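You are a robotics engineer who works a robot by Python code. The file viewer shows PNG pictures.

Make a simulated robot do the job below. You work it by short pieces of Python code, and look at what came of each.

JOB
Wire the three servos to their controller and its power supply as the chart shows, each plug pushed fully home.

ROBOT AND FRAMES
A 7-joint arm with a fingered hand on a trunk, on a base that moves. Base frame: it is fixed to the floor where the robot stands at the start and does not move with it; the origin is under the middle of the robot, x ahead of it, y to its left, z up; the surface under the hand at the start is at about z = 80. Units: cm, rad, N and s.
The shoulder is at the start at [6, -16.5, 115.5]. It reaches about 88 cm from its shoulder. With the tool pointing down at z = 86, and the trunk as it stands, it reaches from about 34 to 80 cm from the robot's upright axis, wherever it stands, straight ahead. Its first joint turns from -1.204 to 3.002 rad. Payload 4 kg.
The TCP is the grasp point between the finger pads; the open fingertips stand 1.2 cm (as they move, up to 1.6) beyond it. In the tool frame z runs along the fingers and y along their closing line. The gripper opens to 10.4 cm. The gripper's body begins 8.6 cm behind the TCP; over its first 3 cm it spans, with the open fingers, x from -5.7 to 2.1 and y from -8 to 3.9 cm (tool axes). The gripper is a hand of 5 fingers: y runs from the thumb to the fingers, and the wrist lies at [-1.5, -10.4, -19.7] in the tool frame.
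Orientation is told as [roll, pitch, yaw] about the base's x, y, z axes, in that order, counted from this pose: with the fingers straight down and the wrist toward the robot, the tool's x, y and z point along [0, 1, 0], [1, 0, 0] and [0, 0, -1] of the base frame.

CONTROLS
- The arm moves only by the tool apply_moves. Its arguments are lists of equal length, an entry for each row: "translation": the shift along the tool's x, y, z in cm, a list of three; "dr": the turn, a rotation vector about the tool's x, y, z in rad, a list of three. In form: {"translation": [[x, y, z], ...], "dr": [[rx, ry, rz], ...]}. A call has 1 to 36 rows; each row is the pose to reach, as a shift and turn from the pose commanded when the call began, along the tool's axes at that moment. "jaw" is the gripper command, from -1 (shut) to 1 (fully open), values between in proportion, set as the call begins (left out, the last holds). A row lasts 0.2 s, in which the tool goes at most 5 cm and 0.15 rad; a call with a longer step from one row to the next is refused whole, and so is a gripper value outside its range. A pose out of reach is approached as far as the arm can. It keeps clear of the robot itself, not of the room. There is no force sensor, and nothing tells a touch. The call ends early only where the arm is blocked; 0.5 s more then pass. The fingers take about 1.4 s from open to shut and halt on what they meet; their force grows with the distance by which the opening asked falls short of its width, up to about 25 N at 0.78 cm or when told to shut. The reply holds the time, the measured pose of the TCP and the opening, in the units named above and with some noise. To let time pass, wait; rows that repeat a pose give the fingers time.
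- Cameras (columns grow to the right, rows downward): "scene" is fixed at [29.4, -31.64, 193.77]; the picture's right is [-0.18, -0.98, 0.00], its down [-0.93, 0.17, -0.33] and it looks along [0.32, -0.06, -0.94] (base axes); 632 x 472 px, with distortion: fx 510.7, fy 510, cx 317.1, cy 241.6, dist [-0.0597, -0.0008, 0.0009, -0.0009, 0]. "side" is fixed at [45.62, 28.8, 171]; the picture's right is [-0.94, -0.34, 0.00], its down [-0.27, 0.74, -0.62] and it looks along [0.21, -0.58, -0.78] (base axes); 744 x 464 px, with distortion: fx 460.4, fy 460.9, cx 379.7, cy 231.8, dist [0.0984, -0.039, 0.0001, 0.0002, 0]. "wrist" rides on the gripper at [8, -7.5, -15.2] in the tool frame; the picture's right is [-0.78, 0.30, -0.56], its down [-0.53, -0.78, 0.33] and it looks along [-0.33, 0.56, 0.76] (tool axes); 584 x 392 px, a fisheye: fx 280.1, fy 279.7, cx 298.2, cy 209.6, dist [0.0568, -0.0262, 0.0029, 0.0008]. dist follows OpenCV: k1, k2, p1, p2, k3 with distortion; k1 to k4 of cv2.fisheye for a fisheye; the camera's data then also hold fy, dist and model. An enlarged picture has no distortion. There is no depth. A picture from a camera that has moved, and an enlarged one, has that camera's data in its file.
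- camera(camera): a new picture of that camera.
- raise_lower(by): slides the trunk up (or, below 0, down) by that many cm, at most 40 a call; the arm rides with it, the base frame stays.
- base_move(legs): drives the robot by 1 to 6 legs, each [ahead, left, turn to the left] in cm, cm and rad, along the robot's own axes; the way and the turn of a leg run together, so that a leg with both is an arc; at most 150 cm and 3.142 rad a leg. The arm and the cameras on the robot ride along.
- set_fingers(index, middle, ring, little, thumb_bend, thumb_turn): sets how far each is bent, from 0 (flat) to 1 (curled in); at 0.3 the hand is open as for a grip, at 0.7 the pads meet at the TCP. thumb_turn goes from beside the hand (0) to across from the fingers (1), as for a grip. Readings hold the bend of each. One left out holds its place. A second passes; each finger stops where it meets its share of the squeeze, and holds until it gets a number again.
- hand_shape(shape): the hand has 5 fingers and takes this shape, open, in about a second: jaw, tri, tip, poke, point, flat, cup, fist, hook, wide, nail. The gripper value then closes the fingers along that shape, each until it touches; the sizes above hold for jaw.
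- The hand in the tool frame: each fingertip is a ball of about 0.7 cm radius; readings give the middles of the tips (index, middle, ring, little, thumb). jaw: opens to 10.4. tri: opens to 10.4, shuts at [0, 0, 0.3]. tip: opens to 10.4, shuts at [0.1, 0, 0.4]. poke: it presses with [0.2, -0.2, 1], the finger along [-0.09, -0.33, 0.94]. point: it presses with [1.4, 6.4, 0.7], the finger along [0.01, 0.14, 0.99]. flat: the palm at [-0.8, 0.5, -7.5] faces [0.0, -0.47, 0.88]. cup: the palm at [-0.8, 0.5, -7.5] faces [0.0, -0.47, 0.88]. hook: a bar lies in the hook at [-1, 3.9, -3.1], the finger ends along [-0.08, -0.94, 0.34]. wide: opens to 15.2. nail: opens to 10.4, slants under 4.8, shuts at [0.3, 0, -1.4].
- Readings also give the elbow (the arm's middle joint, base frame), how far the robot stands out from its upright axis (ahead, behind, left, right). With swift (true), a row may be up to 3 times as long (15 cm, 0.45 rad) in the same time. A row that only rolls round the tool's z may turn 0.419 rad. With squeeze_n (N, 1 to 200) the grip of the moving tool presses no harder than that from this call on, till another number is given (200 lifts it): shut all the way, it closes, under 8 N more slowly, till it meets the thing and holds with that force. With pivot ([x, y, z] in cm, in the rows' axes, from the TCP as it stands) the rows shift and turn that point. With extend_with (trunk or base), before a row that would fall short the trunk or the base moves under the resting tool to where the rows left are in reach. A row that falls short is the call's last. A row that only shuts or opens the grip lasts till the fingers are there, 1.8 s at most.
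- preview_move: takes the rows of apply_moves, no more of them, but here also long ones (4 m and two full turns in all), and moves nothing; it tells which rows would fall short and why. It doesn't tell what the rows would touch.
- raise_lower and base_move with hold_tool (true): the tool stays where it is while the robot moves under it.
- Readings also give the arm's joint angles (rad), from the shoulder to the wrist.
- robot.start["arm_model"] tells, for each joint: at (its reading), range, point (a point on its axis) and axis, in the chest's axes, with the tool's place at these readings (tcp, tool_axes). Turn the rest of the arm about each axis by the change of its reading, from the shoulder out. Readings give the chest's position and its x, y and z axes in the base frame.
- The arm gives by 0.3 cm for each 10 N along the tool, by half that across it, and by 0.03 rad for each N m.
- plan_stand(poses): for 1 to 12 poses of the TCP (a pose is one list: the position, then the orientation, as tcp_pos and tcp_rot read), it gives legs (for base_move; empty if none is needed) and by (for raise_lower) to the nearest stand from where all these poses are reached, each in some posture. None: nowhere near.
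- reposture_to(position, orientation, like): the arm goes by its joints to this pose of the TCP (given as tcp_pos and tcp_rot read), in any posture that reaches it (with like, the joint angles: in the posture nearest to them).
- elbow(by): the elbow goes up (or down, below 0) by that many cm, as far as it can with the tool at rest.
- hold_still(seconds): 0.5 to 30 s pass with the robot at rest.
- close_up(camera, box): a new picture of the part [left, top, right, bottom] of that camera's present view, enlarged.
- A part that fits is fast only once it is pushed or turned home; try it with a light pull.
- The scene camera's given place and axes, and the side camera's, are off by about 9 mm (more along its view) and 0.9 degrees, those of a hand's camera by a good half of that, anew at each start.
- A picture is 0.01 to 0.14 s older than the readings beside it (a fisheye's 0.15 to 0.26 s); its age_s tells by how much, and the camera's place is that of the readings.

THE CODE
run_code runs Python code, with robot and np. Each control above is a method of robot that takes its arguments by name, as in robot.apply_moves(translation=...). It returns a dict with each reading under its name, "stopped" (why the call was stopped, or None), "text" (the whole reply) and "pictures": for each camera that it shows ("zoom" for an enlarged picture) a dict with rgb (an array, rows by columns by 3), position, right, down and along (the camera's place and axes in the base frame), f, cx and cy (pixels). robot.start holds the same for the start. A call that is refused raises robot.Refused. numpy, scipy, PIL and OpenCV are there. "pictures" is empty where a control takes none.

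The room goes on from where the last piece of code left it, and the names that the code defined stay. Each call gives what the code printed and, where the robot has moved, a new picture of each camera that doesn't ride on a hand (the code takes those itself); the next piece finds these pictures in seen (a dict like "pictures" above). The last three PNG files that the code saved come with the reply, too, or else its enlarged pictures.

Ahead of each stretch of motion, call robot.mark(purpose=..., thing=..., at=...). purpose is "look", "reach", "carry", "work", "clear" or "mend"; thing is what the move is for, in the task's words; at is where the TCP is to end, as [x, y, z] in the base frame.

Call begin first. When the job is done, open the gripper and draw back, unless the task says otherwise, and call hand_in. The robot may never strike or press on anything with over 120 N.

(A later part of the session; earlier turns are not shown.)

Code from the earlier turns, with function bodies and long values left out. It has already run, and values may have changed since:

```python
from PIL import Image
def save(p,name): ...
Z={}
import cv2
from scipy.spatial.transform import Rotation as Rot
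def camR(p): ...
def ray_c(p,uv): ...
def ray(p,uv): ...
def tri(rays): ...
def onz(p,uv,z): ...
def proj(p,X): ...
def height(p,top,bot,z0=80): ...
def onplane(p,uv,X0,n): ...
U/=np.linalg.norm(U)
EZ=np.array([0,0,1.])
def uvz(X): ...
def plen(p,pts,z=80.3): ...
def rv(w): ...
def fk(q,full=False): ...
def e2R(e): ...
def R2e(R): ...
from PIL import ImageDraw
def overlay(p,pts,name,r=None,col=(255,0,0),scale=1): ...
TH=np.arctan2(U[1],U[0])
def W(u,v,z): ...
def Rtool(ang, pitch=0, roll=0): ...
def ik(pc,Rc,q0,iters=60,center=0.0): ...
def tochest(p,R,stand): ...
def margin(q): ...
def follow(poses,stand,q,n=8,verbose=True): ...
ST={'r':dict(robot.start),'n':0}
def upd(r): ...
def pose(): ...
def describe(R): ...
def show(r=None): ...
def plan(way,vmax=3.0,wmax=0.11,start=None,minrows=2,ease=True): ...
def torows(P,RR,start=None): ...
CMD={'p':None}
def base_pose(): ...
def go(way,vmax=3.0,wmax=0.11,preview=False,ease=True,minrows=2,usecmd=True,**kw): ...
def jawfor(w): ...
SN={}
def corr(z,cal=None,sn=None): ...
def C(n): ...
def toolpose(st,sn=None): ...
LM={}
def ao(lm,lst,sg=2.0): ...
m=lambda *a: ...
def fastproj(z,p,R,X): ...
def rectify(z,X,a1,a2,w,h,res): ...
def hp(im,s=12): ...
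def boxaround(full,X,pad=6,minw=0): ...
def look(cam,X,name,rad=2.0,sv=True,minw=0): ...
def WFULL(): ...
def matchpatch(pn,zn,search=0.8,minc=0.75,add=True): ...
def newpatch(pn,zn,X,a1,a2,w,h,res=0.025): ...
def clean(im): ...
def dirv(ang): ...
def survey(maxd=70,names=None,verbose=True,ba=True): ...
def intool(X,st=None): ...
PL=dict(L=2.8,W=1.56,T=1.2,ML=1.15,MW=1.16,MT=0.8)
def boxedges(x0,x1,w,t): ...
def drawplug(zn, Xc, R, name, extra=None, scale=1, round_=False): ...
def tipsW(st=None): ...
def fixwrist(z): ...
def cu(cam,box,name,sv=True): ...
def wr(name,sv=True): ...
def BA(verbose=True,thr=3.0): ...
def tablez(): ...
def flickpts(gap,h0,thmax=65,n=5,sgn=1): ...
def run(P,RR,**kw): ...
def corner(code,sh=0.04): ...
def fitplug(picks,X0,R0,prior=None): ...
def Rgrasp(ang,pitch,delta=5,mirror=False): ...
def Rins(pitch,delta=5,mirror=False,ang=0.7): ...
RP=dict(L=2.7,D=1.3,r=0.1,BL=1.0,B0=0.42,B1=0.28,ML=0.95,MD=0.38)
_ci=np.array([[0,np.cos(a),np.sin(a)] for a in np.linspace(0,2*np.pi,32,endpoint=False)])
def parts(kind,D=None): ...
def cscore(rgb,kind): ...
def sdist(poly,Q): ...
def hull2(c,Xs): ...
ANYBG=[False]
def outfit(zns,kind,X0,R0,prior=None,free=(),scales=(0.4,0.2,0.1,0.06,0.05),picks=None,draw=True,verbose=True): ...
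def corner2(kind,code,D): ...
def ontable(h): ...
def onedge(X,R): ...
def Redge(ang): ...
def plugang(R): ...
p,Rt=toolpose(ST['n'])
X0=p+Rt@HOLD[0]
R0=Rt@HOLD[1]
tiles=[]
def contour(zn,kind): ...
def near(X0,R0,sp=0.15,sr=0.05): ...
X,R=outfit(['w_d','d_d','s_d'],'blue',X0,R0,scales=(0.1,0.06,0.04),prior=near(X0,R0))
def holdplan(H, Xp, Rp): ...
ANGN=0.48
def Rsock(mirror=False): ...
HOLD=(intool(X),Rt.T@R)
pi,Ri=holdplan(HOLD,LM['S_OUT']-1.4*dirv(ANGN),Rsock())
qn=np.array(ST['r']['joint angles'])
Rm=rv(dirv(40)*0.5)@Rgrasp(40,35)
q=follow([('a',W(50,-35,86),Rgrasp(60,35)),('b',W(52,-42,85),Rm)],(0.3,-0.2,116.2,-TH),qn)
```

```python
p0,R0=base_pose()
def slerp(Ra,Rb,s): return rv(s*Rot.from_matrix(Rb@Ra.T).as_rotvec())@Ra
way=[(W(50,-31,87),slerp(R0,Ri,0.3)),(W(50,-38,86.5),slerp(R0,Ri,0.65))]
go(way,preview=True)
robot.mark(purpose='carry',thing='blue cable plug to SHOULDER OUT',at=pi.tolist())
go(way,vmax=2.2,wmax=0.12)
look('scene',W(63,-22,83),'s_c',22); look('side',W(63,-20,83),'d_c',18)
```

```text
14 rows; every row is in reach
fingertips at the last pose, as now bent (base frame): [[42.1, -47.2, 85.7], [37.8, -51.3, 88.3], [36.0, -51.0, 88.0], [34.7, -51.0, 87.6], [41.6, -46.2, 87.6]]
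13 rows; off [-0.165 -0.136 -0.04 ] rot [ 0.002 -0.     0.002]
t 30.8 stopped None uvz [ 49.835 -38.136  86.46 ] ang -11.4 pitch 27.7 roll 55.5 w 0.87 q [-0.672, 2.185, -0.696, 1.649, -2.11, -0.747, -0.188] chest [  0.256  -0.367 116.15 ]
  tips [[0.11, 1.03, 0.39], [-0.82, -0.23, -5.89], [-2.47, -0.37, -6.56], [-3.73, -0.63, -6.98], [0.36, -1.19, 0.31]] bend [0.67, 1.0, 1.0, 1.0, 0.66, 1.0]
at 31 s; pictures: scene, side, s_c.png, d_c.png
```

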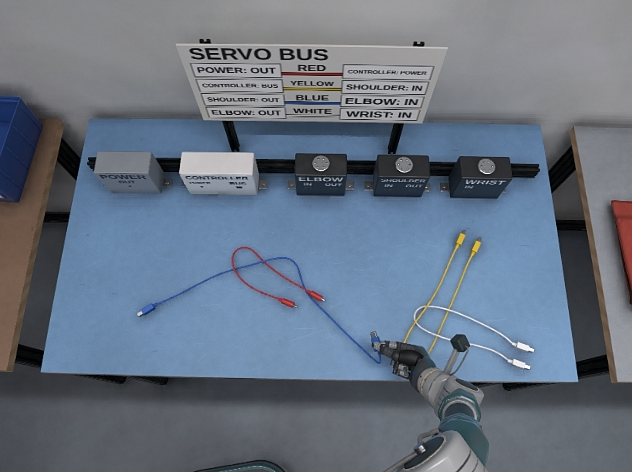

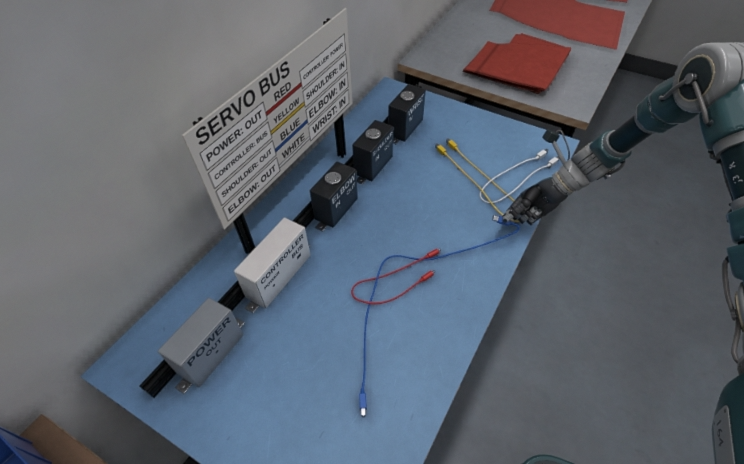

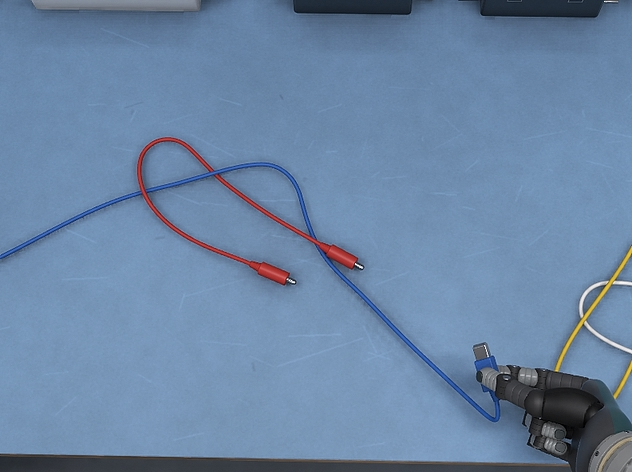

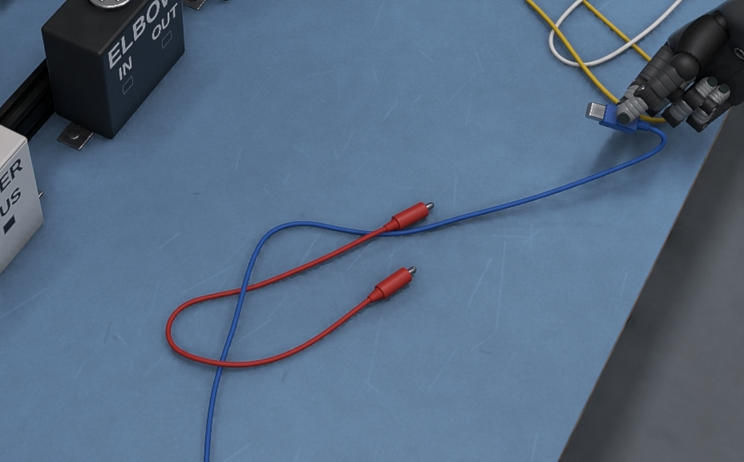

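```python
qn=np.array(ST['r']['joint angles']); print(uvz(ST['r']['elbow']))
for stand in[(21,-11,116.2,-TH),(21,-11,110,-TH)]:
    follow([('now',W(70.8,-49.1,86.5),base_pose()[1]),('pre',pi-7*U+0.5*EZ,Ri),('in',pi,Ri)],stand,qn)
def basepos(): return np.array(ST['r']['robot x, y, heading'])
def drive(u,v,h=None,**kw):
    b=basepos(); t=W(u,v,0); d=rv([0,0,-b[2]])@np.array([t[0]-b[0],t[1]-b[1],0])
    r=upd(robot.base_move(legs=[[float(d[0]),float(d[1]),0.0 if h is None else float(h-b[2])]],**kw)); CMD['p']=None; show(r); print(r['robot x, y, heading'],uvz(np.r_[basepos()[:2],0]))
    if r['stopped']: print(r['text'])
    return r
robot.mark(purpose='carry',thing='blue cable plug to SHOULDER OUT',at=pi.tolist())
drive(21,-11)
look('scene',W(68,-30,83),'s_c',24); wr('w_c')
```

```text
[ 27.209 -40.786 129.89 ]
now      [-0.65  2.14 -0.67  1.61 -2.19 -0.72 -0.13] err 0.00 worst 0.00 margin 0.43 j2 elbow z 129
pre      [-1.08  2.11 -0.26  1.29 -2.29 -0.97  0.72] err 0.00 worst 0.00 margin 0.07 j1 elbow z 123
in       [-1.15  2.2  -0.09  1.02 -2.26 -1.06  0.87] err 15.19 worst 15.19 margin 0.00 j1 elbow z 123
now      [-0.51  2.28 -0.81  1.68 -2.21 -0.79 -0.04] err 0.00 worst 0.00 margin 0.29 j2 elbow z 128
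pre      [-0.83  2.19 -0.47  1.39 -2.3  -1.    0.77] err 0.00 worst 0.00 margin 0.32 j1 elbow z 122
in       [-1.11  2.24 -0.24  1.1  -2.29 -1.08  0.93] err 0.00 worst 0.00 margin 0.04 j1 elbow z 118
t 33.2 stopped None uvz [ 70.502 -49.289  86.58 ] ang -11.5 pitch 27.7 roll 55.5 w 0.87 q [-0.668, 2.185, -0.7, 1.651, -2.108, -0.745, -0.192] chest [ 21.056 -11.524 116.26 ]
  tips [[0.11, 1.03, 0.39], [-0.82, -0.23, -5.89], [-2.47, -0.37, -6.56], [-3.73, -0.63, -6.98], [0.17, -1.16, 0.34]] bend [0.67, 1.0, 1.0, 1.0, 0.66, 1.0]
[18.18, -15.06, -0.002] [ 20.756 -11.247   0.   ]
at 33 s; pictures: scene, side, s_c.png, w_c.png
```

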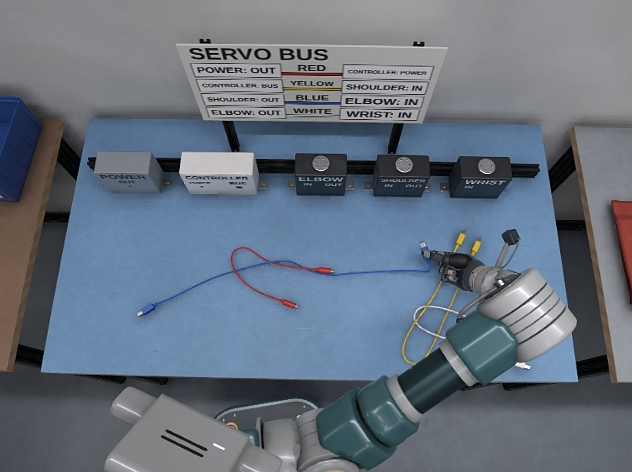

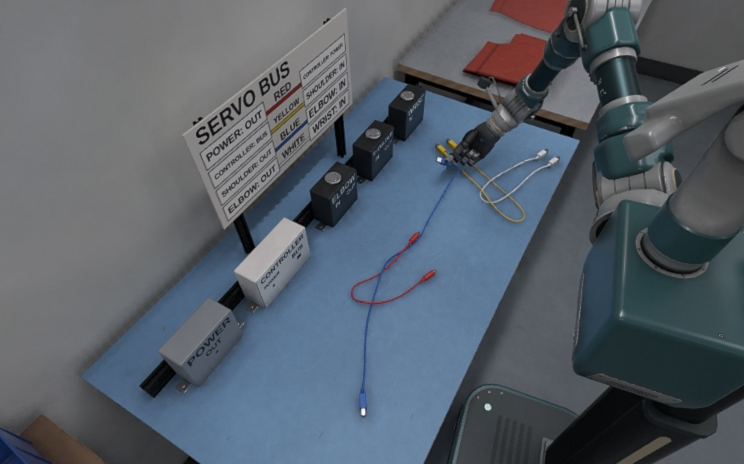

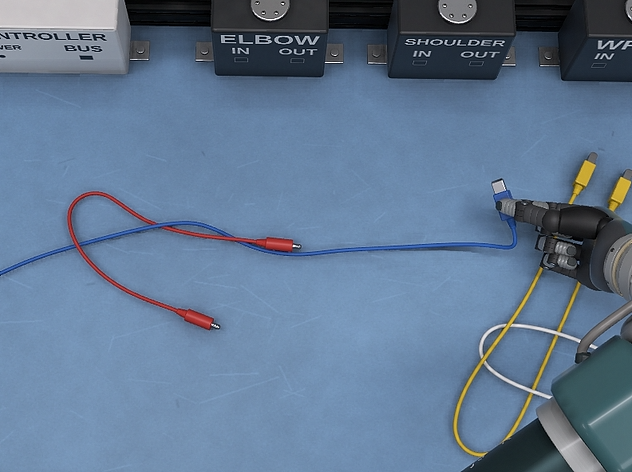

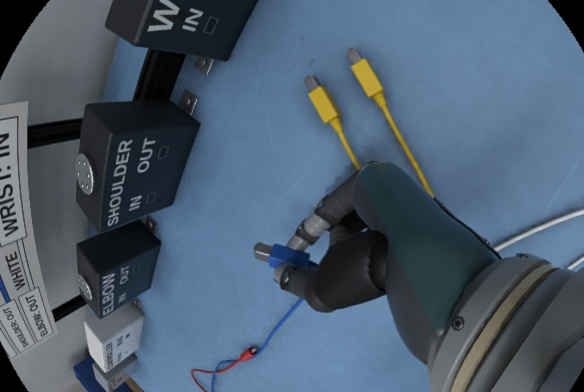

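```python
def curstand():
    r=ST['r']; c=uvz(r['chest position']); return (c[0],c[1],c[2],r['robot x, y, heading'][2]-TH)
def nullscan(p,R,stand,q,step=0.12,n=14):
    pc,Rc=tochest(p,R,stand); q,err=ik(pc,Rc,q,iters=80); out=[]
    if err>0.1: return [('unreached',np.round(q,2),err)]
    for sg in(-1,1):
        qq=q.copy(); prev=None; o=[]
        for i in range(n):
            pp,RR,P,A=fk(qq,True); J=np.vstack([np.cross(A,pp-P).T/30,A.T]); nv=np.linalg.svd(J)[2][-1]
            if prev is None: nv*=np.sign(nv[0])*sg
            elif nv@prev<0: nv=-nv
            prev=nv; qq,err=ik(pc,Rc,qq+step*2*nv,iters=20)
            if err>0.05 or margin(qq).min()<0.01: break
            o.append((np.round(qq,2),round(margin(qq).min(),2),round(fk(qq,True)[2][3][2]+stand[2])))
        out=(o[::-1]+[(np.round(q,2),round(margin(q).min(),2),'start')]) if sg<0 else out+o
    return out
qn=np.array(ST['r']['joint angles']); s=curstand()
for z in(116.2,108):
    print(z)
    for o in nullscan(pi,Ri,(s[0],s[1],z,s[3]),np.array([-0.9,2.2,-0.3,1.1,-2.3,-1.05,0.9]))[::2]: print(o)
go([(pi-7*U+0.5*EZ,Ri),(pi,Ri)],preview=True)
```

```text
116.2
('unreached', array([-1.15,  2.16, -0.  ,  1.04, -2.37, -1.01,  0.9 ]), np.float64(14.185220561112029))
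108
(array([-1.12,  2.41, -0.49,  1.15, -1.99, -1.22,  0.84]), np.float64(0.03), 117)
(array([-1.02,  2.25, -0.28,  1.15, -2.32, -1.06,  0.96]), np.float64(0.13), 'start')
(array([-0.97,  2.09, -0.06,  1.15, -2.66, -0.96,  1.12]), np.float64(0.18), 116)
11 rows; would fall short: row 9, 10, 11 (row 9: joint 1 at its end (1 is at the shoulder); short by 1.2 cm and 0.0 rad; another posture of the arm reaches the last pose; with extend_with the robot looks for a place from which the rows are in reach)
fingertips at the last pose, as now bent (base frame): [[74.8, -62.7, 83.3], [69.7, -66.4, 84.9], [68.1, -65.6, 85.2], [67.0, -65.0, 85.4], [75.0, -62.8, 85.5]]
at 33 s; pictures: scene, side
```

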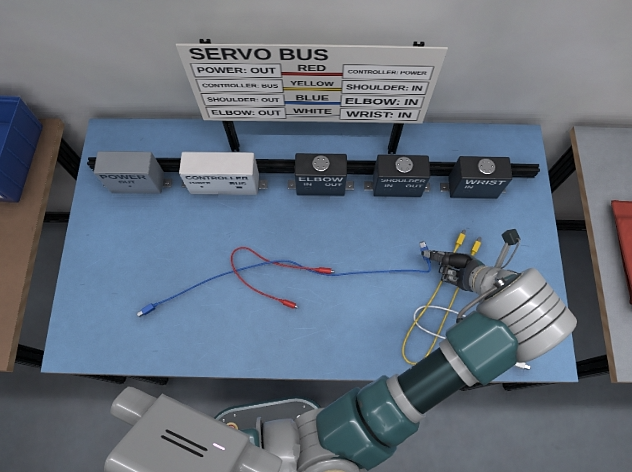

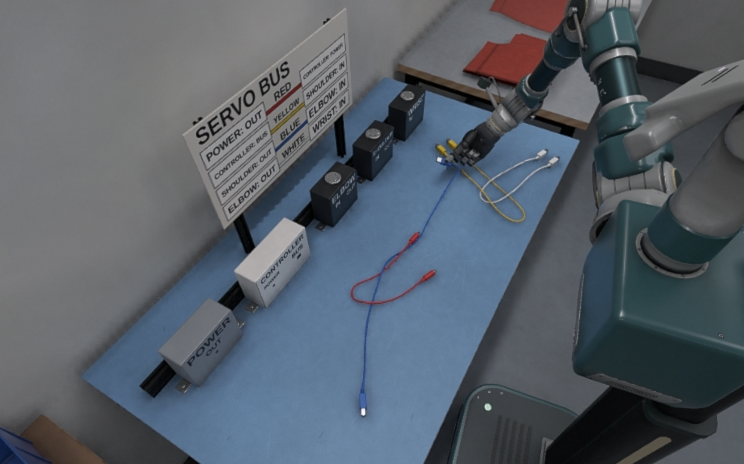

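```python
robot.mark(purpose='carry',thing='blue cable plug to SHOULDER OUT',at=pi.tolist())
r=upd(robot.raise_lower(by=-10,hold_tool=True)); CMD['p']=None; show()
nd=dirv(ANGN)
pre=pi-(1.3+2.0)*nd+0.5*EZ
go([(pre-4*nd+0.8*EZ,Ri),(pre,Ri),(pi+0.3*nd,Ri)],preview=True)
```

```text
t 35.3 stopped None uvz [ 70.498 -49.269  86.64 ] ang -11.5 pitch 27.7 roll 55.5 w 0.87 q [-0.494, 2.419, -0.892, 1.742, -2.129, -0.888, -0.059] chest [ 20.967 -11.593 106.69 ]
  tips [[0.11, 1.03, 0.39], [-0.82, -0.23, -5.89], [-2.47, -0.37, -6.56], [-3.73, -0.63, -6.98], [0.17, -1.16, 0.34]] bend [0.67, 1.0, 1.0, 1.0, 0.66, 1.0]
12 rows; every row is in reach
fingertips at the last pose, as now bent (base frame): [[75.1, -62.8, 83.2], [70.0, -66.4, 84.8], [68.4, -65.7, 85.1], [67.3, -65.1, 85.4], [75.3, -62.9, 85.4]]
at 35 s; pictures: scene, side
```

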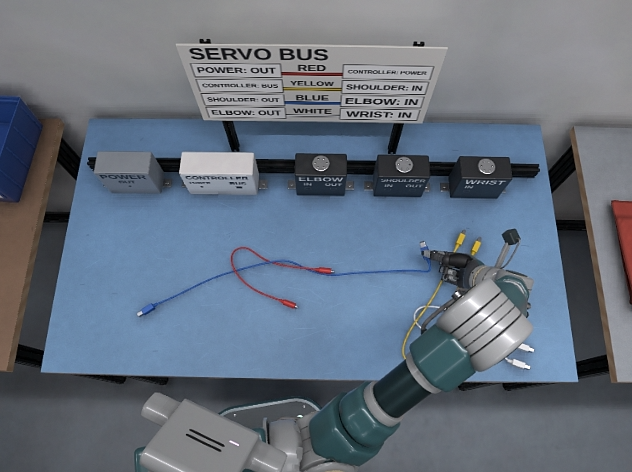

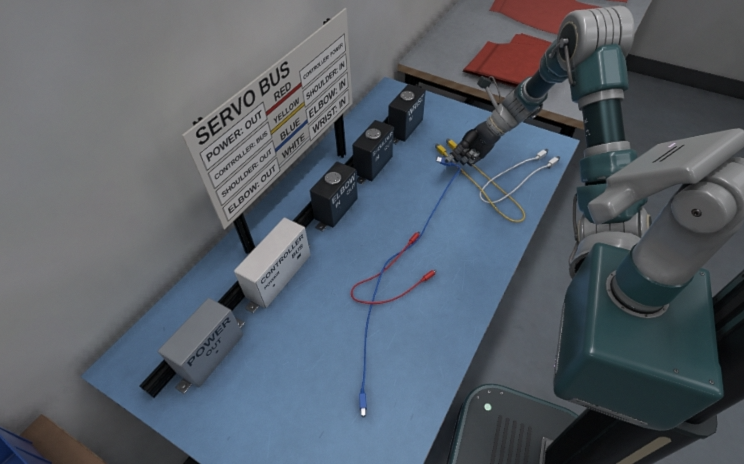

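```python
go([(pre-4*nd+0.8*EZ,Ri),(pre,Ri)],vmax=2.0)
def measure(kind,sock,tag,cams=('wrist','scene','side'),sp=0.2,sr=0.06,sv=True,dosurvey=True,scales=(0.15,0.1,0.06,0.04)):
    global HOLD
    if dosurvey: survey(maxd=48,verbose=False)
    p,Rt=toolpose(ST['n']); X0=p+Rt@HOLD[0]; R0=Rt@HOLD[1]; zns=[]
    ctr=X0+R0[:,0]*1.2
    for cam in cams:
        zn='%s%d_%s'%(cam[:2],ST['n'],tag)
        if look(cam,ctr,zn,4.2,False) is not None: zns.append(zn)
    X,R=outfit(zns,kind,X0,R0,scales=scales,prior=near(X0,R0,sp,sr))
    print('in hand',intool(X),'shift',intool(X)-HOLD[0],'turn',np.degrees(Rot.from_matrix(R0.T@R).as_rotvec()),'state',SN.get(ST['n']))
    report(kind,sock,X,R,zns); return X,R,zns
def report(kind,sock,X,R,zns):
    D=RP if kind=='red' else PL; S=LM[sock]; B=np.array([nd,np.cross(EZ,nd),EZ])
    nose=X+R[:,0]*(D['L']/2+D['ML']); front=X+R[:,0]*D['L']/2
    print('nose-socket (in,left,up)',B@(nose-S),'front',B@(front-S))
    tiles=[]
    for zn in zns:
        c=C(zn); im=Image.fromarray(Z[zn]['rgb']).convert('RGB'); q=proj(c,X+R[:,0]*1.4)[0]; w=3.6*c['f']/((X-c['position'])@c['along']); k=520/(2*int(w))
        l,t=int(q[0]-w),int(q[1]-w); im=im.crop((l,t,l+2*int(w),t+2*int(w))).resize((520,520),Image.BICUBIC); dr=ImageDraw.Draw(im)
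        tf=lambda h:(h-[l,t]+0.5)*k-0.5
        for p in parts(kind): h=tf(hull2(c,X+p@R.T)); dr.line(np.vstack([h,h[:1]]).ravel().tolist(),fill=(255,0,255))
        if kind=='red': o=S+0.33*(_ci[:,1:2]*B[1]+_ci[:,2:3]*B[2])
        else: o=S+np.array([[0,a*0.685,b*0.5] for a,b in((-1,-1),(1,-1),(1,1),(-1,1))])@B
        h=tf(proj(c,o))
        for a in h[::(4 if kind=='red' else 1)]: dr.ellipse([a[0]-1,a[1]-1,a[0]+1,a[1]+1],fill=(0,255,0))
        tiles.append(np.array(im))
    Image.fromarray(np.hstack(tiles)).save('m.png')
X,R,zns=measure('blue','S_OUT','m')
import os; os.remove('fit.png')
wr('w_c')
```

```text
11 rows; off [-0.027  0.03  -0.143] rot [-0.002  0.    -0.001]
t 37.9 stopped None uvz [ 82.004 -47.249  84.61 ] ang -35.3 pitch -1.1 roll 86.2 w 0.87 q [-0.834, 2.307, -0.496, 1.34, -2.232, -1.072, 0.846] chest [ 21.134 -11.509 106.24 ]
  tips [[0.11, 1.03, 0.39], [-0.82, -0.23, -5.89], [-2.47, -0.37, -6.56], [-3.73, -0.63, -6.98], [0.17, -1.16, 0.34]] bend [0.67, 1.0, 1.0, 1.0, 0.66, 1.0]
plug [ 82.395 -46.81   84.712] ang -1.7 pitch -2.0 wide tilt 179.6 {'wr16_m': (113, 0.005), 'sc16_m': (122, 0.006), 'si16_m': (98, 0.008)} sd [0.007 0.004 0.005 0.011 0.005 0.004] {}
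in hand [ 0.091 -0.101  0.598] shift [ 0.008  0.031 -0.036] turn [-0.306 -2.047  2.118] state [-0.032  0.007  0.041  0.001 -0.     0.   ]
nose-socket (in,left,up) [-2.167 -0.144  0.157] front [-3.465 -0.095  0.203]
at 38 s; pictures: scene, side, m.png, w_c.png
```

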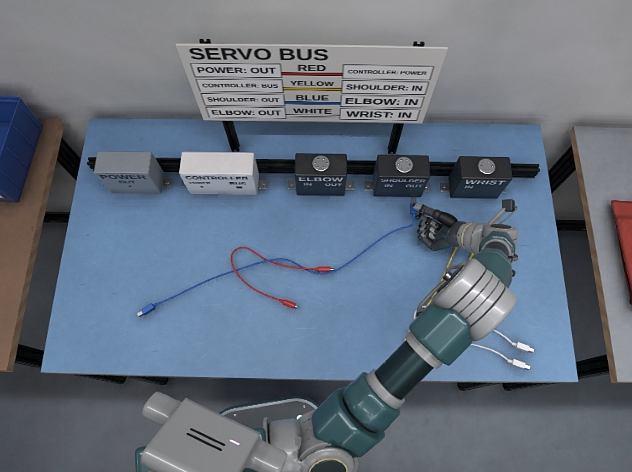

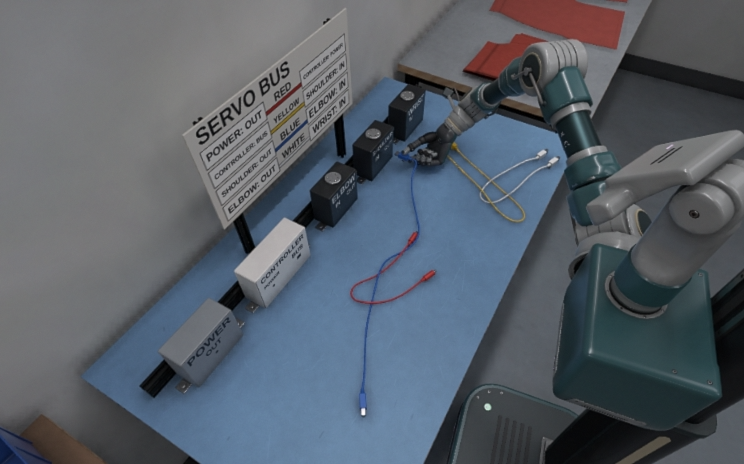

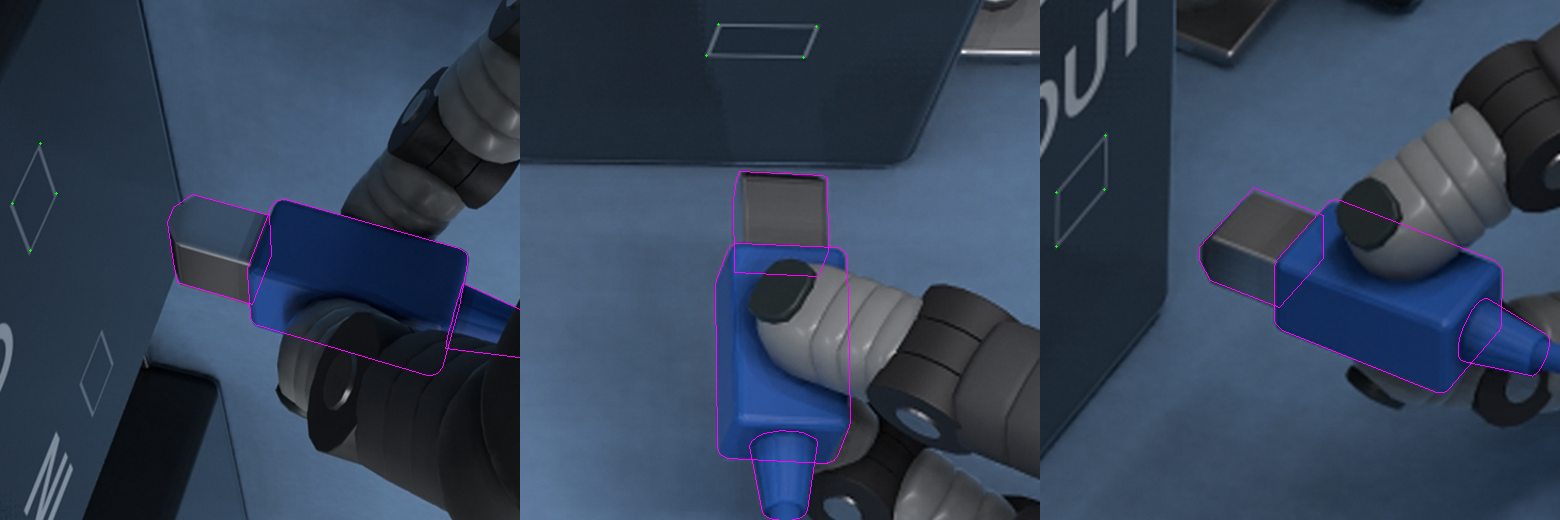

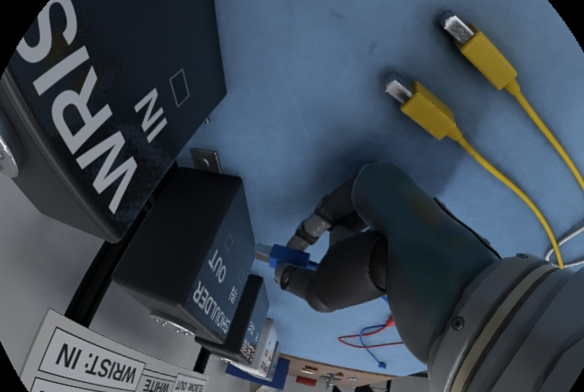

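```python
def Rsock_near(R,round_=False):
    if round_:
        ax=np.cross(R[:,0],nd); return rv(ax/np.linalg.norm(ax)*np.arcsin(np.linalg.norm(ax)))@R
    return max((Rsock(False),Rsock(True)),key=lambda A:np.trace(A.T@R))
def aligned(kind,sock,X,R,gap,dl=0,dz=0):
    # commanded tool pose that puts the plug's nose `gap` before the socket mouth
    D=RP if kind=='red' else PL; Rd=Rsock_near(R,kind=='red'); Xd=LM[sock]-nd*(gap+D['L']/2+D['ML'])+dl*np.cross(EZ,nd)+dz*EZ
    p0,R0=base_pose(); dR=Rd@R.T
    return Xd+dR@(p0-X),dR@R0
HOLD=(intool(X),toolpose(ST['n'])[1].T@R)
pa,Ra=aligned('blue','S_OUT',X,R,0.3)
go([(pa,Ra)],vmax=0.8)
X,R,zns=measure('blue','S_OUT','m'); os.remove('fit.png')
```

```text
5 rows; off [-0.187 -0.102  0.036] rot [-0.002  0.001  0.003]
t 39.8 stopped None uvz [ 83.724 -47.337  84.52 ] ang -32.9 pitch 0.3 roll 87.7 w 0.87 q [-0.923, 2.292, -0.419, 1.23, -2.241, -1.121, 0.853] chest [ 21.146 -11.516 106.24 ]
  tips [[0.11, 1.03, 0.39], [-0.82, -0.23, -5.89], [-2.47, -0.37, -6.56], [-3.73, -0.63, -6.98], [0.17, -1.16, 0.34]] bend [0.67, 1.0, 1.0, 1.0, 0.66, 1.0]
plug [ 84.24  -46.883  84.55 ] ang 0.5 pitch -0.1 wide tilt -178.8 {'wr17_m': (115, 0.005), 'sc17_m': (124, 0.009), 'si17_m': (100, 0.012)} sd [0.007 0.005 0.005 0.011 0.004 0.004] {}
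in hand [ 0.102 -0.121  0.54 ] shift [ 0.011 -0.021 -0.057] turn [ 1.238 -0.009  0.123] state [ 0.142  0.025 -0.07  -0.     0.001 -0.002]
nose-socket (in,left,up) [-0.281 -0.108  0.044] front [-1.581 -0.108  0.047]
at 40 s; pictures: scene, side, m.png
```

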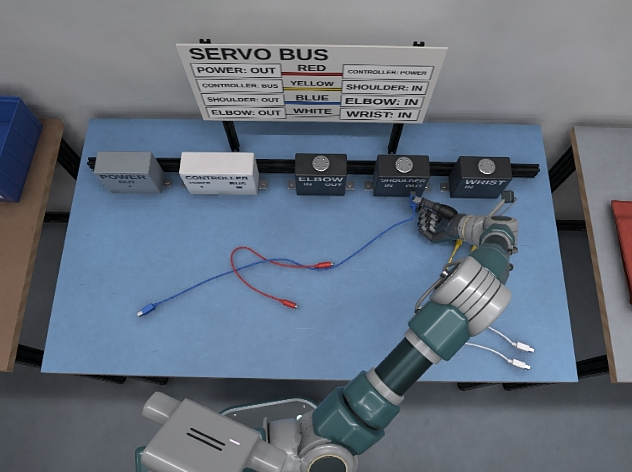

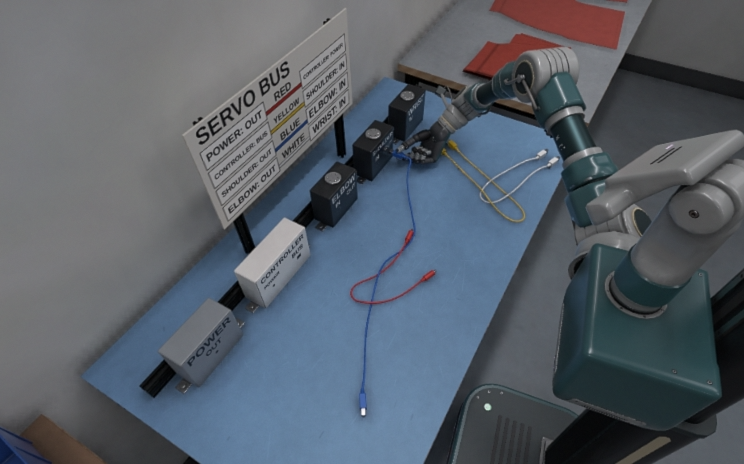

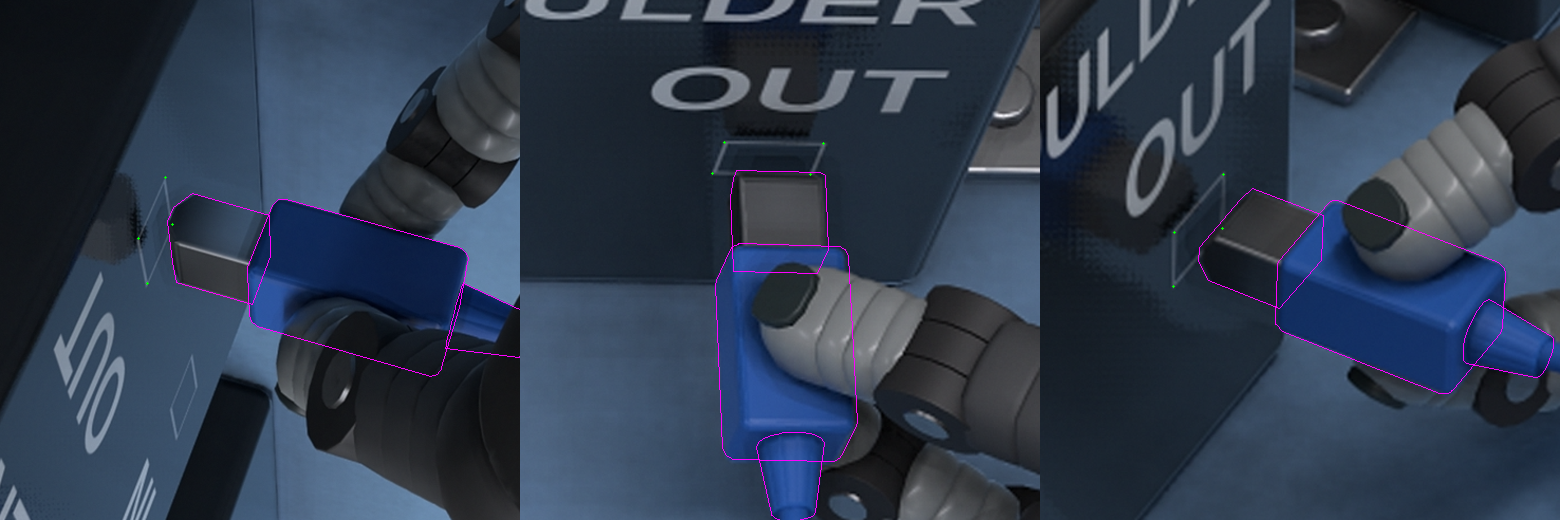

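```python
HOLD=(intool(X),toolpose(ST['n'])[1].T@R)
def pushrows(kind,sock,X,R,g0,g1,step=0.3,**kw):
    gs=[g0]+list(np.linspace(g0,g1,int(np.ceil((g0-g1)/step))+1)[1:]); PP=[aligned(kind,sock,X,R,g,**kw) for g in gs]
    return np.array([a for a,b in PP]),np.array([b for a,b in PP])
P,RR=pushrows('blue','S_OUT',X,R,0.2,-1.35)
robot.mark(purpose='work',thing='blue cable plug into SHOULDER OUT',at=P[-1].tolist())
run(P,RR)
X,R,zns=measure('blue','S_OUT','m',sp=0.4,sr=0.1,scales=(0.3,0.2,0.1,0.06,0.04)); os.remove('fit.png')
```

```text
7 rows; off [-0.313 -0.25  -0.091] rot [ 0.001 -0.002  0.003]
t 41.7 stopped None uvz [ 85.228 -47.366  84.35 ] ang -32.9 pitch 1.1 roll 86.9 w 0.87 q [-0.972, 2.306, -0.384, 1.175, -2.236, -1.121, 0.876] chest [ 20.96  -11.553 106.18 ]
  tips [[0.11, 1.03, 0.39], [-0.82, -0.23, -5.89], [-2.47, -0.37, -6.56], [-3.73, -0.63, -6.98], [0.14, -1.18, 0.26]] bend [0.68, 1.0, 1.0, 1.0, 0.66, 1.0]
plug [ 85.333 -46.849  84.41 ] ang 2.6 pitch 2.6 wide tilt 177.5 {'wr18_m': (129, 0.008), 'sc18_m': (105, 0.009), 'si18_m': (94, 0.008)} sd [0.007 0.005 0.005 0.012 0.005 0.004] {}
in hand [-0.018 -0.033  0.463] shift [-0.12   0.088 -0.078] turn [-2.64   2.466 -2.058] state [-0.107  0.141  0.051  0.     0.001 -0.002]
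nose-socket (in,left,up) [0.774 0.026 0.04 ] front [-0.524 -0.023 -0.018]
at 42 s; pictures: scene, side, m.png
```

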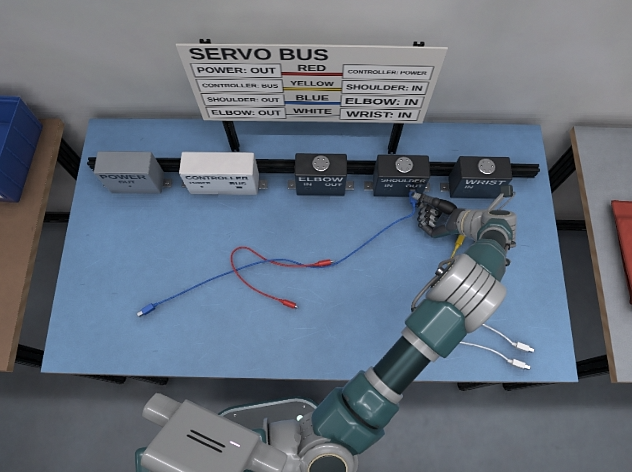

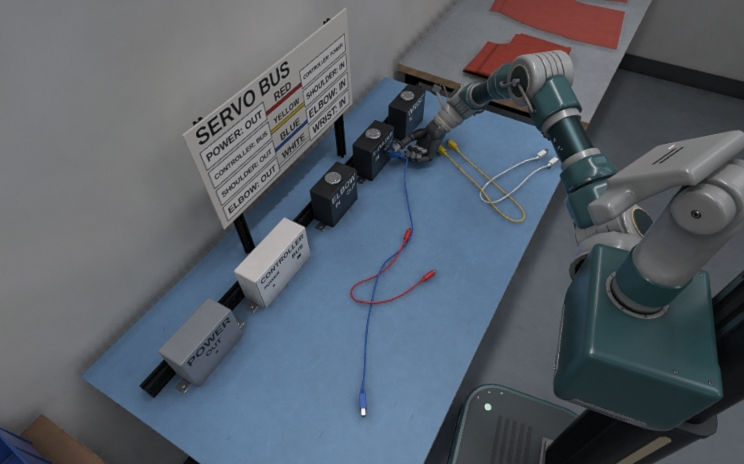

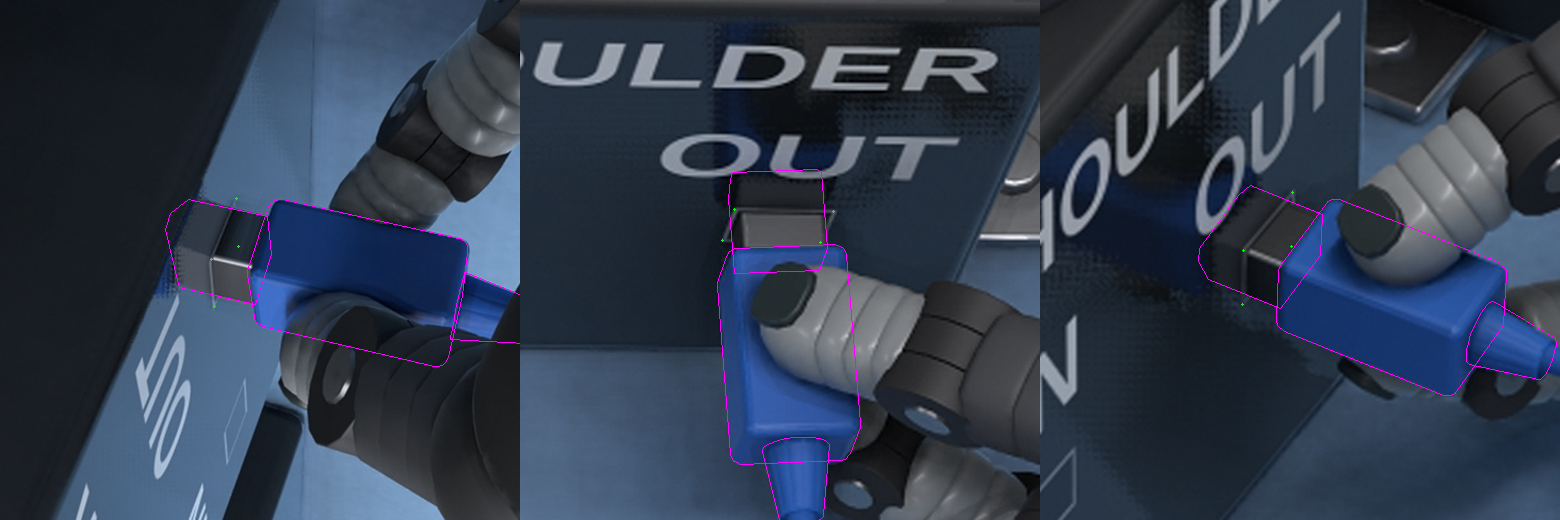

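```python
HOLD=(intool(X),toolpose(ST['n'])[1].T@R)
lf=np.cross(EZ,nd)
p0,R0=base_pose()
P=np.array([p0+nd*a+lf*0.1+EZ*0.08 for a in(0.15,0.3,0.5)]); RR=np.array([R0]*3)
robot.mark(purpose='work',thing='blue cable plug into SHOULDER OUT',at=P[-1].tolist())
run(P,RR)
X,R,zns=measure('blue','S_OUT','m',sp=0.4,sr=0.1,scales=(0.3,0.2,0.1,0.06,0.04)); os.remove('fit.png')
print(uvz(toolpose(ST['n'])[0]-P[-1]))
```

```text
3 rows; off [-0.865 -0.242 -0.111] rot [ 0.001 -0.     0.001]
t 42.5 stopped None uvz [ 85.175 -47.254  84.41 ] ang -33.0 pitch 1.0 roll 86.9 w 0.86 q [-0.986, 2.309, -0.377, 1.161, -2.234, -1.124, 0.885] chest [ 20.773 -11.641 106.33 ]
  tips [[0.06, 0.99, 0.19], [-0.82, -0.23, -5.89], [-2.47, -0.37, -6.56], [-3.73, -0.63, -6.98], [0.01, -1.04, 0.21]] bend [0.68, 1.0, 1.0, 1.0, 0.66, 1.0]
plug [ 85.383 -46.823  84.4  ] ang 2.2 pitch 3.2 wide tilt 177.4 {'wr19_m': (123, 0.008), 'sc19_m': (106, 0.011), 'si19_m': (95, 0.008)} sd [0.007 0.005 0.005 0.012 0.005 0.004] {}
in hand [-0.118 -0.013  0.455] shift [-0.099  0.02  -0.007] turn [-0.13   0.687  0.445] state [ 0.055 -0.026  0.002  0.    -0.     0.   ]
nose-socket (in,left,up) [0.826 0.029 0.043] front [-0.471 -0.011 -0.03 ]
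[-0.806 -0.257 -0.109]
at 42 s; pictures: scene, side, m.png
```

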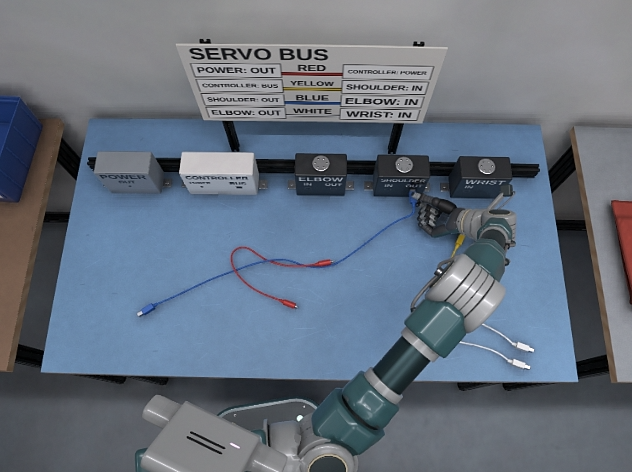

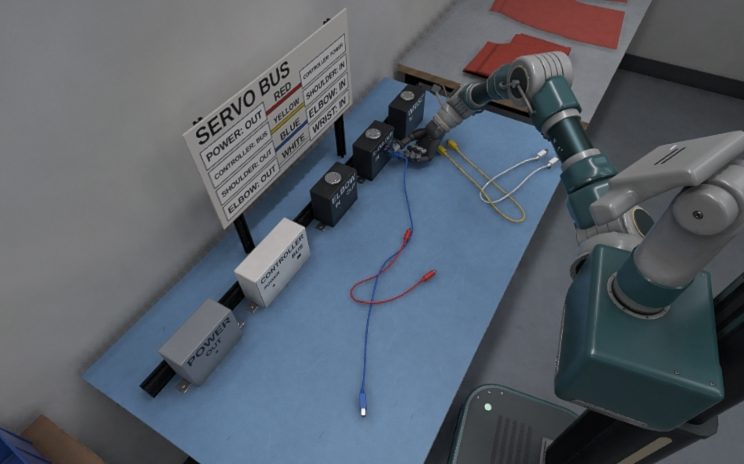

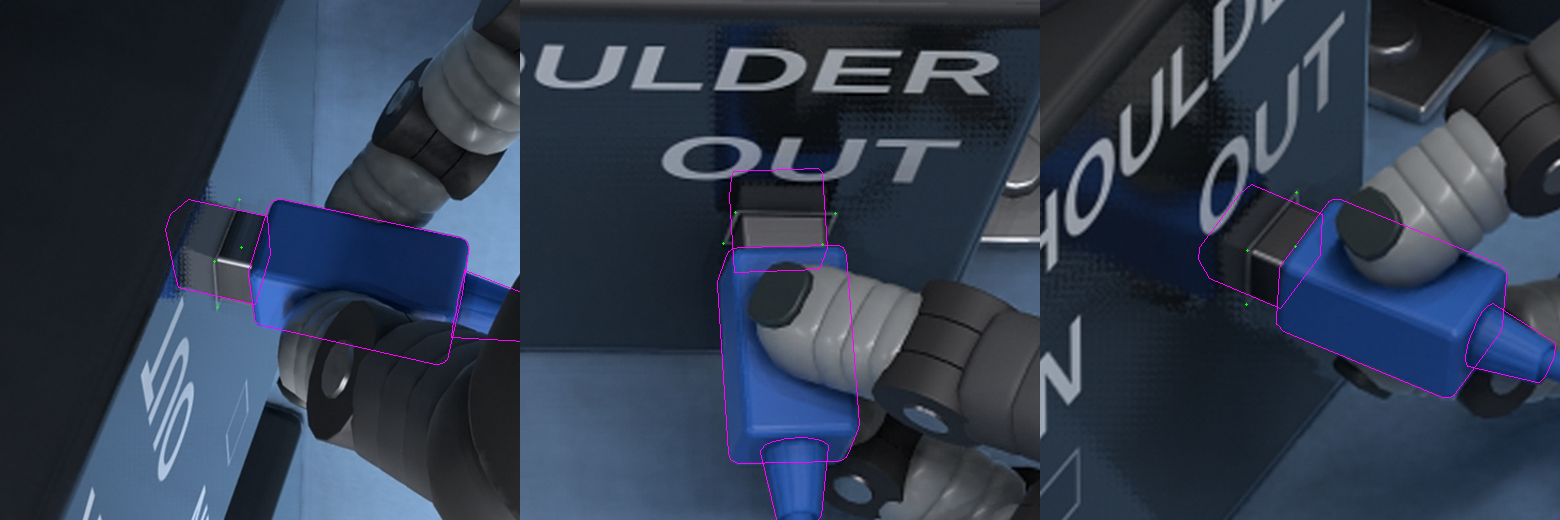

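```python
p0,R0=base_pose()
pn_=p0-1.07*nd-0.03*lf-0.04*EZ
robot.mark(purpose='work',thing='blue cable plug (light pull to check it)',at=(pn_-0.2*nd).tolist())
run(np.array([(p0+pn_)/2,pn_]),np.array([R0]*2))
X,R,zns=measure('blue','S_OUT','m',sp=0.4,sr=0.1,scales=(0.3,0.2,0.1,0.06,0.04)); os.remove('fit.png')
print(uvz(toolpose(ST['n'])[0]-pn_))
```

```text
2 rows; off [ 0.103 -0.152 -0.071] rot [-0.    -0.006  0.002]
t 43.2 stopped None uvz [ 85.074 -47.202  84.41 ] ang -33.0 pitch 1.3 roll 86.9 w 0.85 q [-0.953, 2.304, -0.394, 1.201, -2.232, -1.107, 0.862] chest [ 21.199 -11.628 106.14 ]
  tips [[0.06, 0.99, 0.19], [-0.82, -0.23, -5.89], [-2.47, -0.37, -6.56], [-3.73, -0.63, -6.98], [0.23, -1.12, 0.23]] bend [0.68, 1.0, 1.0, 1.0, 0.66, 1.0]
plug [ 85.399 -46.72   84.439] ang -0.6 pitch 2.1 wide tilt 178.3 {'wr20_m': (123, 0.006), 'sc20_m': (120, 0.009), 'si20_m': (98, 0.008)} sd [0.006 0.004 0.005 0.011 0.005 0.004] {}
in hand [ 0.064 -0.053  0.51 ] shift [ 0.082 -0.02   0.047] turn [ 0.674 -0.807  3.128] state [ 0.011  0.088 -0.    -0.     0.002 -0.001]
nose-socket (in,left,up) [0.853 0.005 0.032] front [-0.446  0.029 -0.015]
[ 0.097 -0.064 -0.071]
at 43 s; pictures: scene, side, m.png
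```

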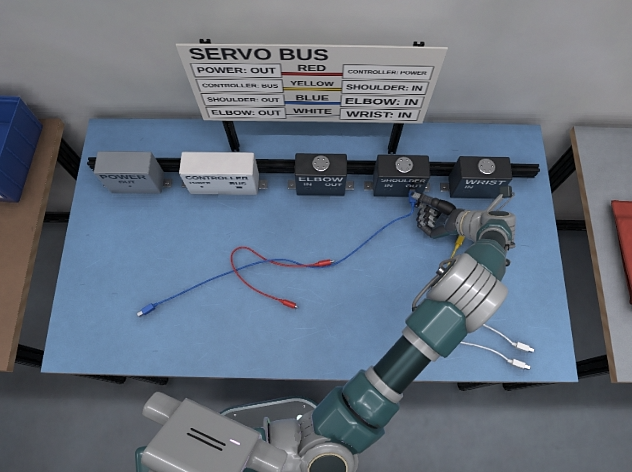

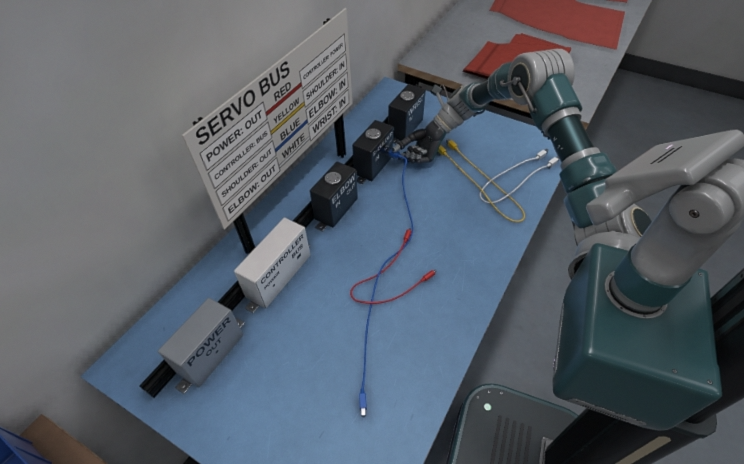

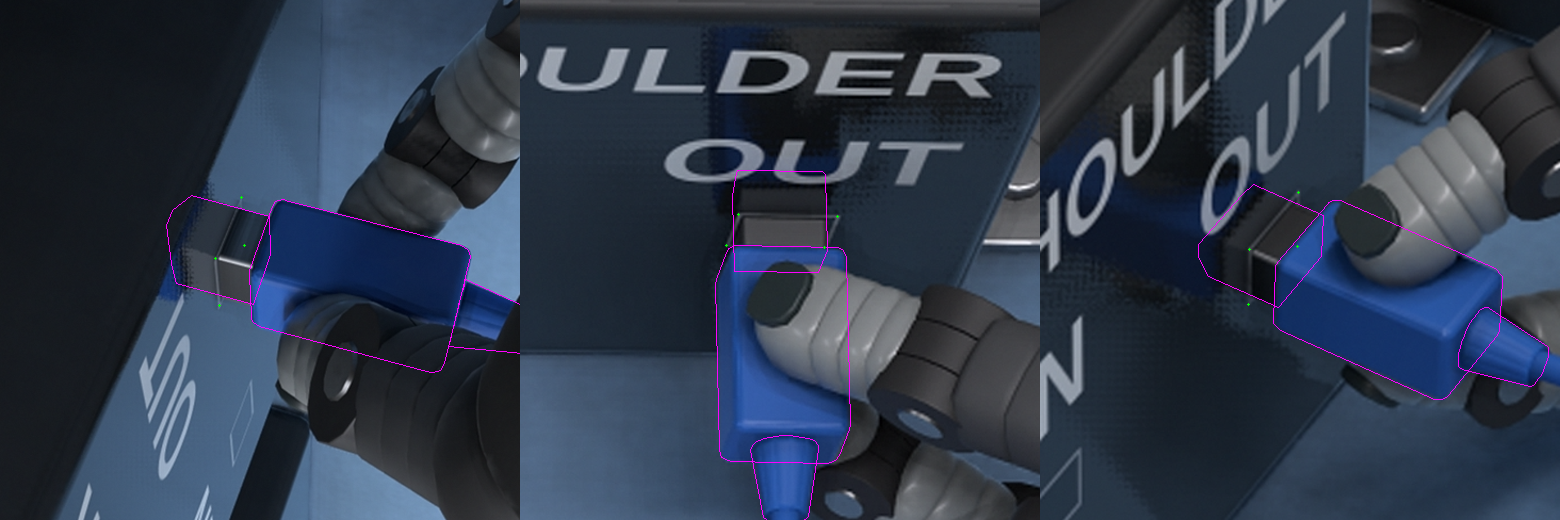

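```python
p0,R0=base_pose()
robot.mark(purpose='clear',thing='blue cable plug',at=p0.tolist())
run(np.array([p0]),np.array([R0]),jaw=jawfor(2.4))
def seated(kind,sock,X0,R0,cams=('wrist','scene','side'),dosurvey=True):
    if dosurvey and 'wrist' in cams: survey(maxd=48,verbose=False)
    zns=[]
    for cam in cams:
        zn='%s%d_%s'%(cam[:2],ST['n'],sock)
        if look(cam,X0+R0[:,0]*1.2,zn,4.2,False) is not None: zns.append(zn)
    X,R=outfit(zns,kind,X0,R0,scales=(0.3,0.2,0.1,0.06,0.04),prior=near(X0,R0,0.4,0.1),draw=False); report(kind,sock,X,R,zns); return X,R
X,R=seated('blue','S_OUT',X,R)
```

```text
1 rows; off [-0.032  0.066 -0.181] rot [ 0.001 -0.005  0.001]
t 44.7 stopped None uvz [ 84.939 -46.985  84.3  ] ang -33.0 pitch 1.2 roll 87.0 w 2.64 q [-0.951, 2.306, -0.394, 1.204, -2.232, -1.107, 0.86] chest [ 21.189 -11.579 106.14 ]
  tips [[0.03, 1.88, 0.42], [-0.78, -0.43, -5.05], [-2.46, -0.6, -5.73], [-3.63, -0.79, -6.32], [-0.01, -1.96, 0.29]] bend [0.6, 0.95, 0.96, 0.97, 0.6, 1.0]
plug [ 85.399 -46.674  84.491] ang -2.0 pitch 1.0 wide tilt 177.6 {'wr21_S_OUT': (272, 0.007), 'sc21_S_OUT': (109, 0.012), 'si21_S_OUT': (107, 0.007)} sd [0.007 0.005 0.005 0.01  0.005 0.004] {}
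nose-socket (in,left,up) [ 0.845 -0.015  0.032] front [-0.454  0.041  0.01 ]
at 45 s; pictures: scene, side, m.png
```

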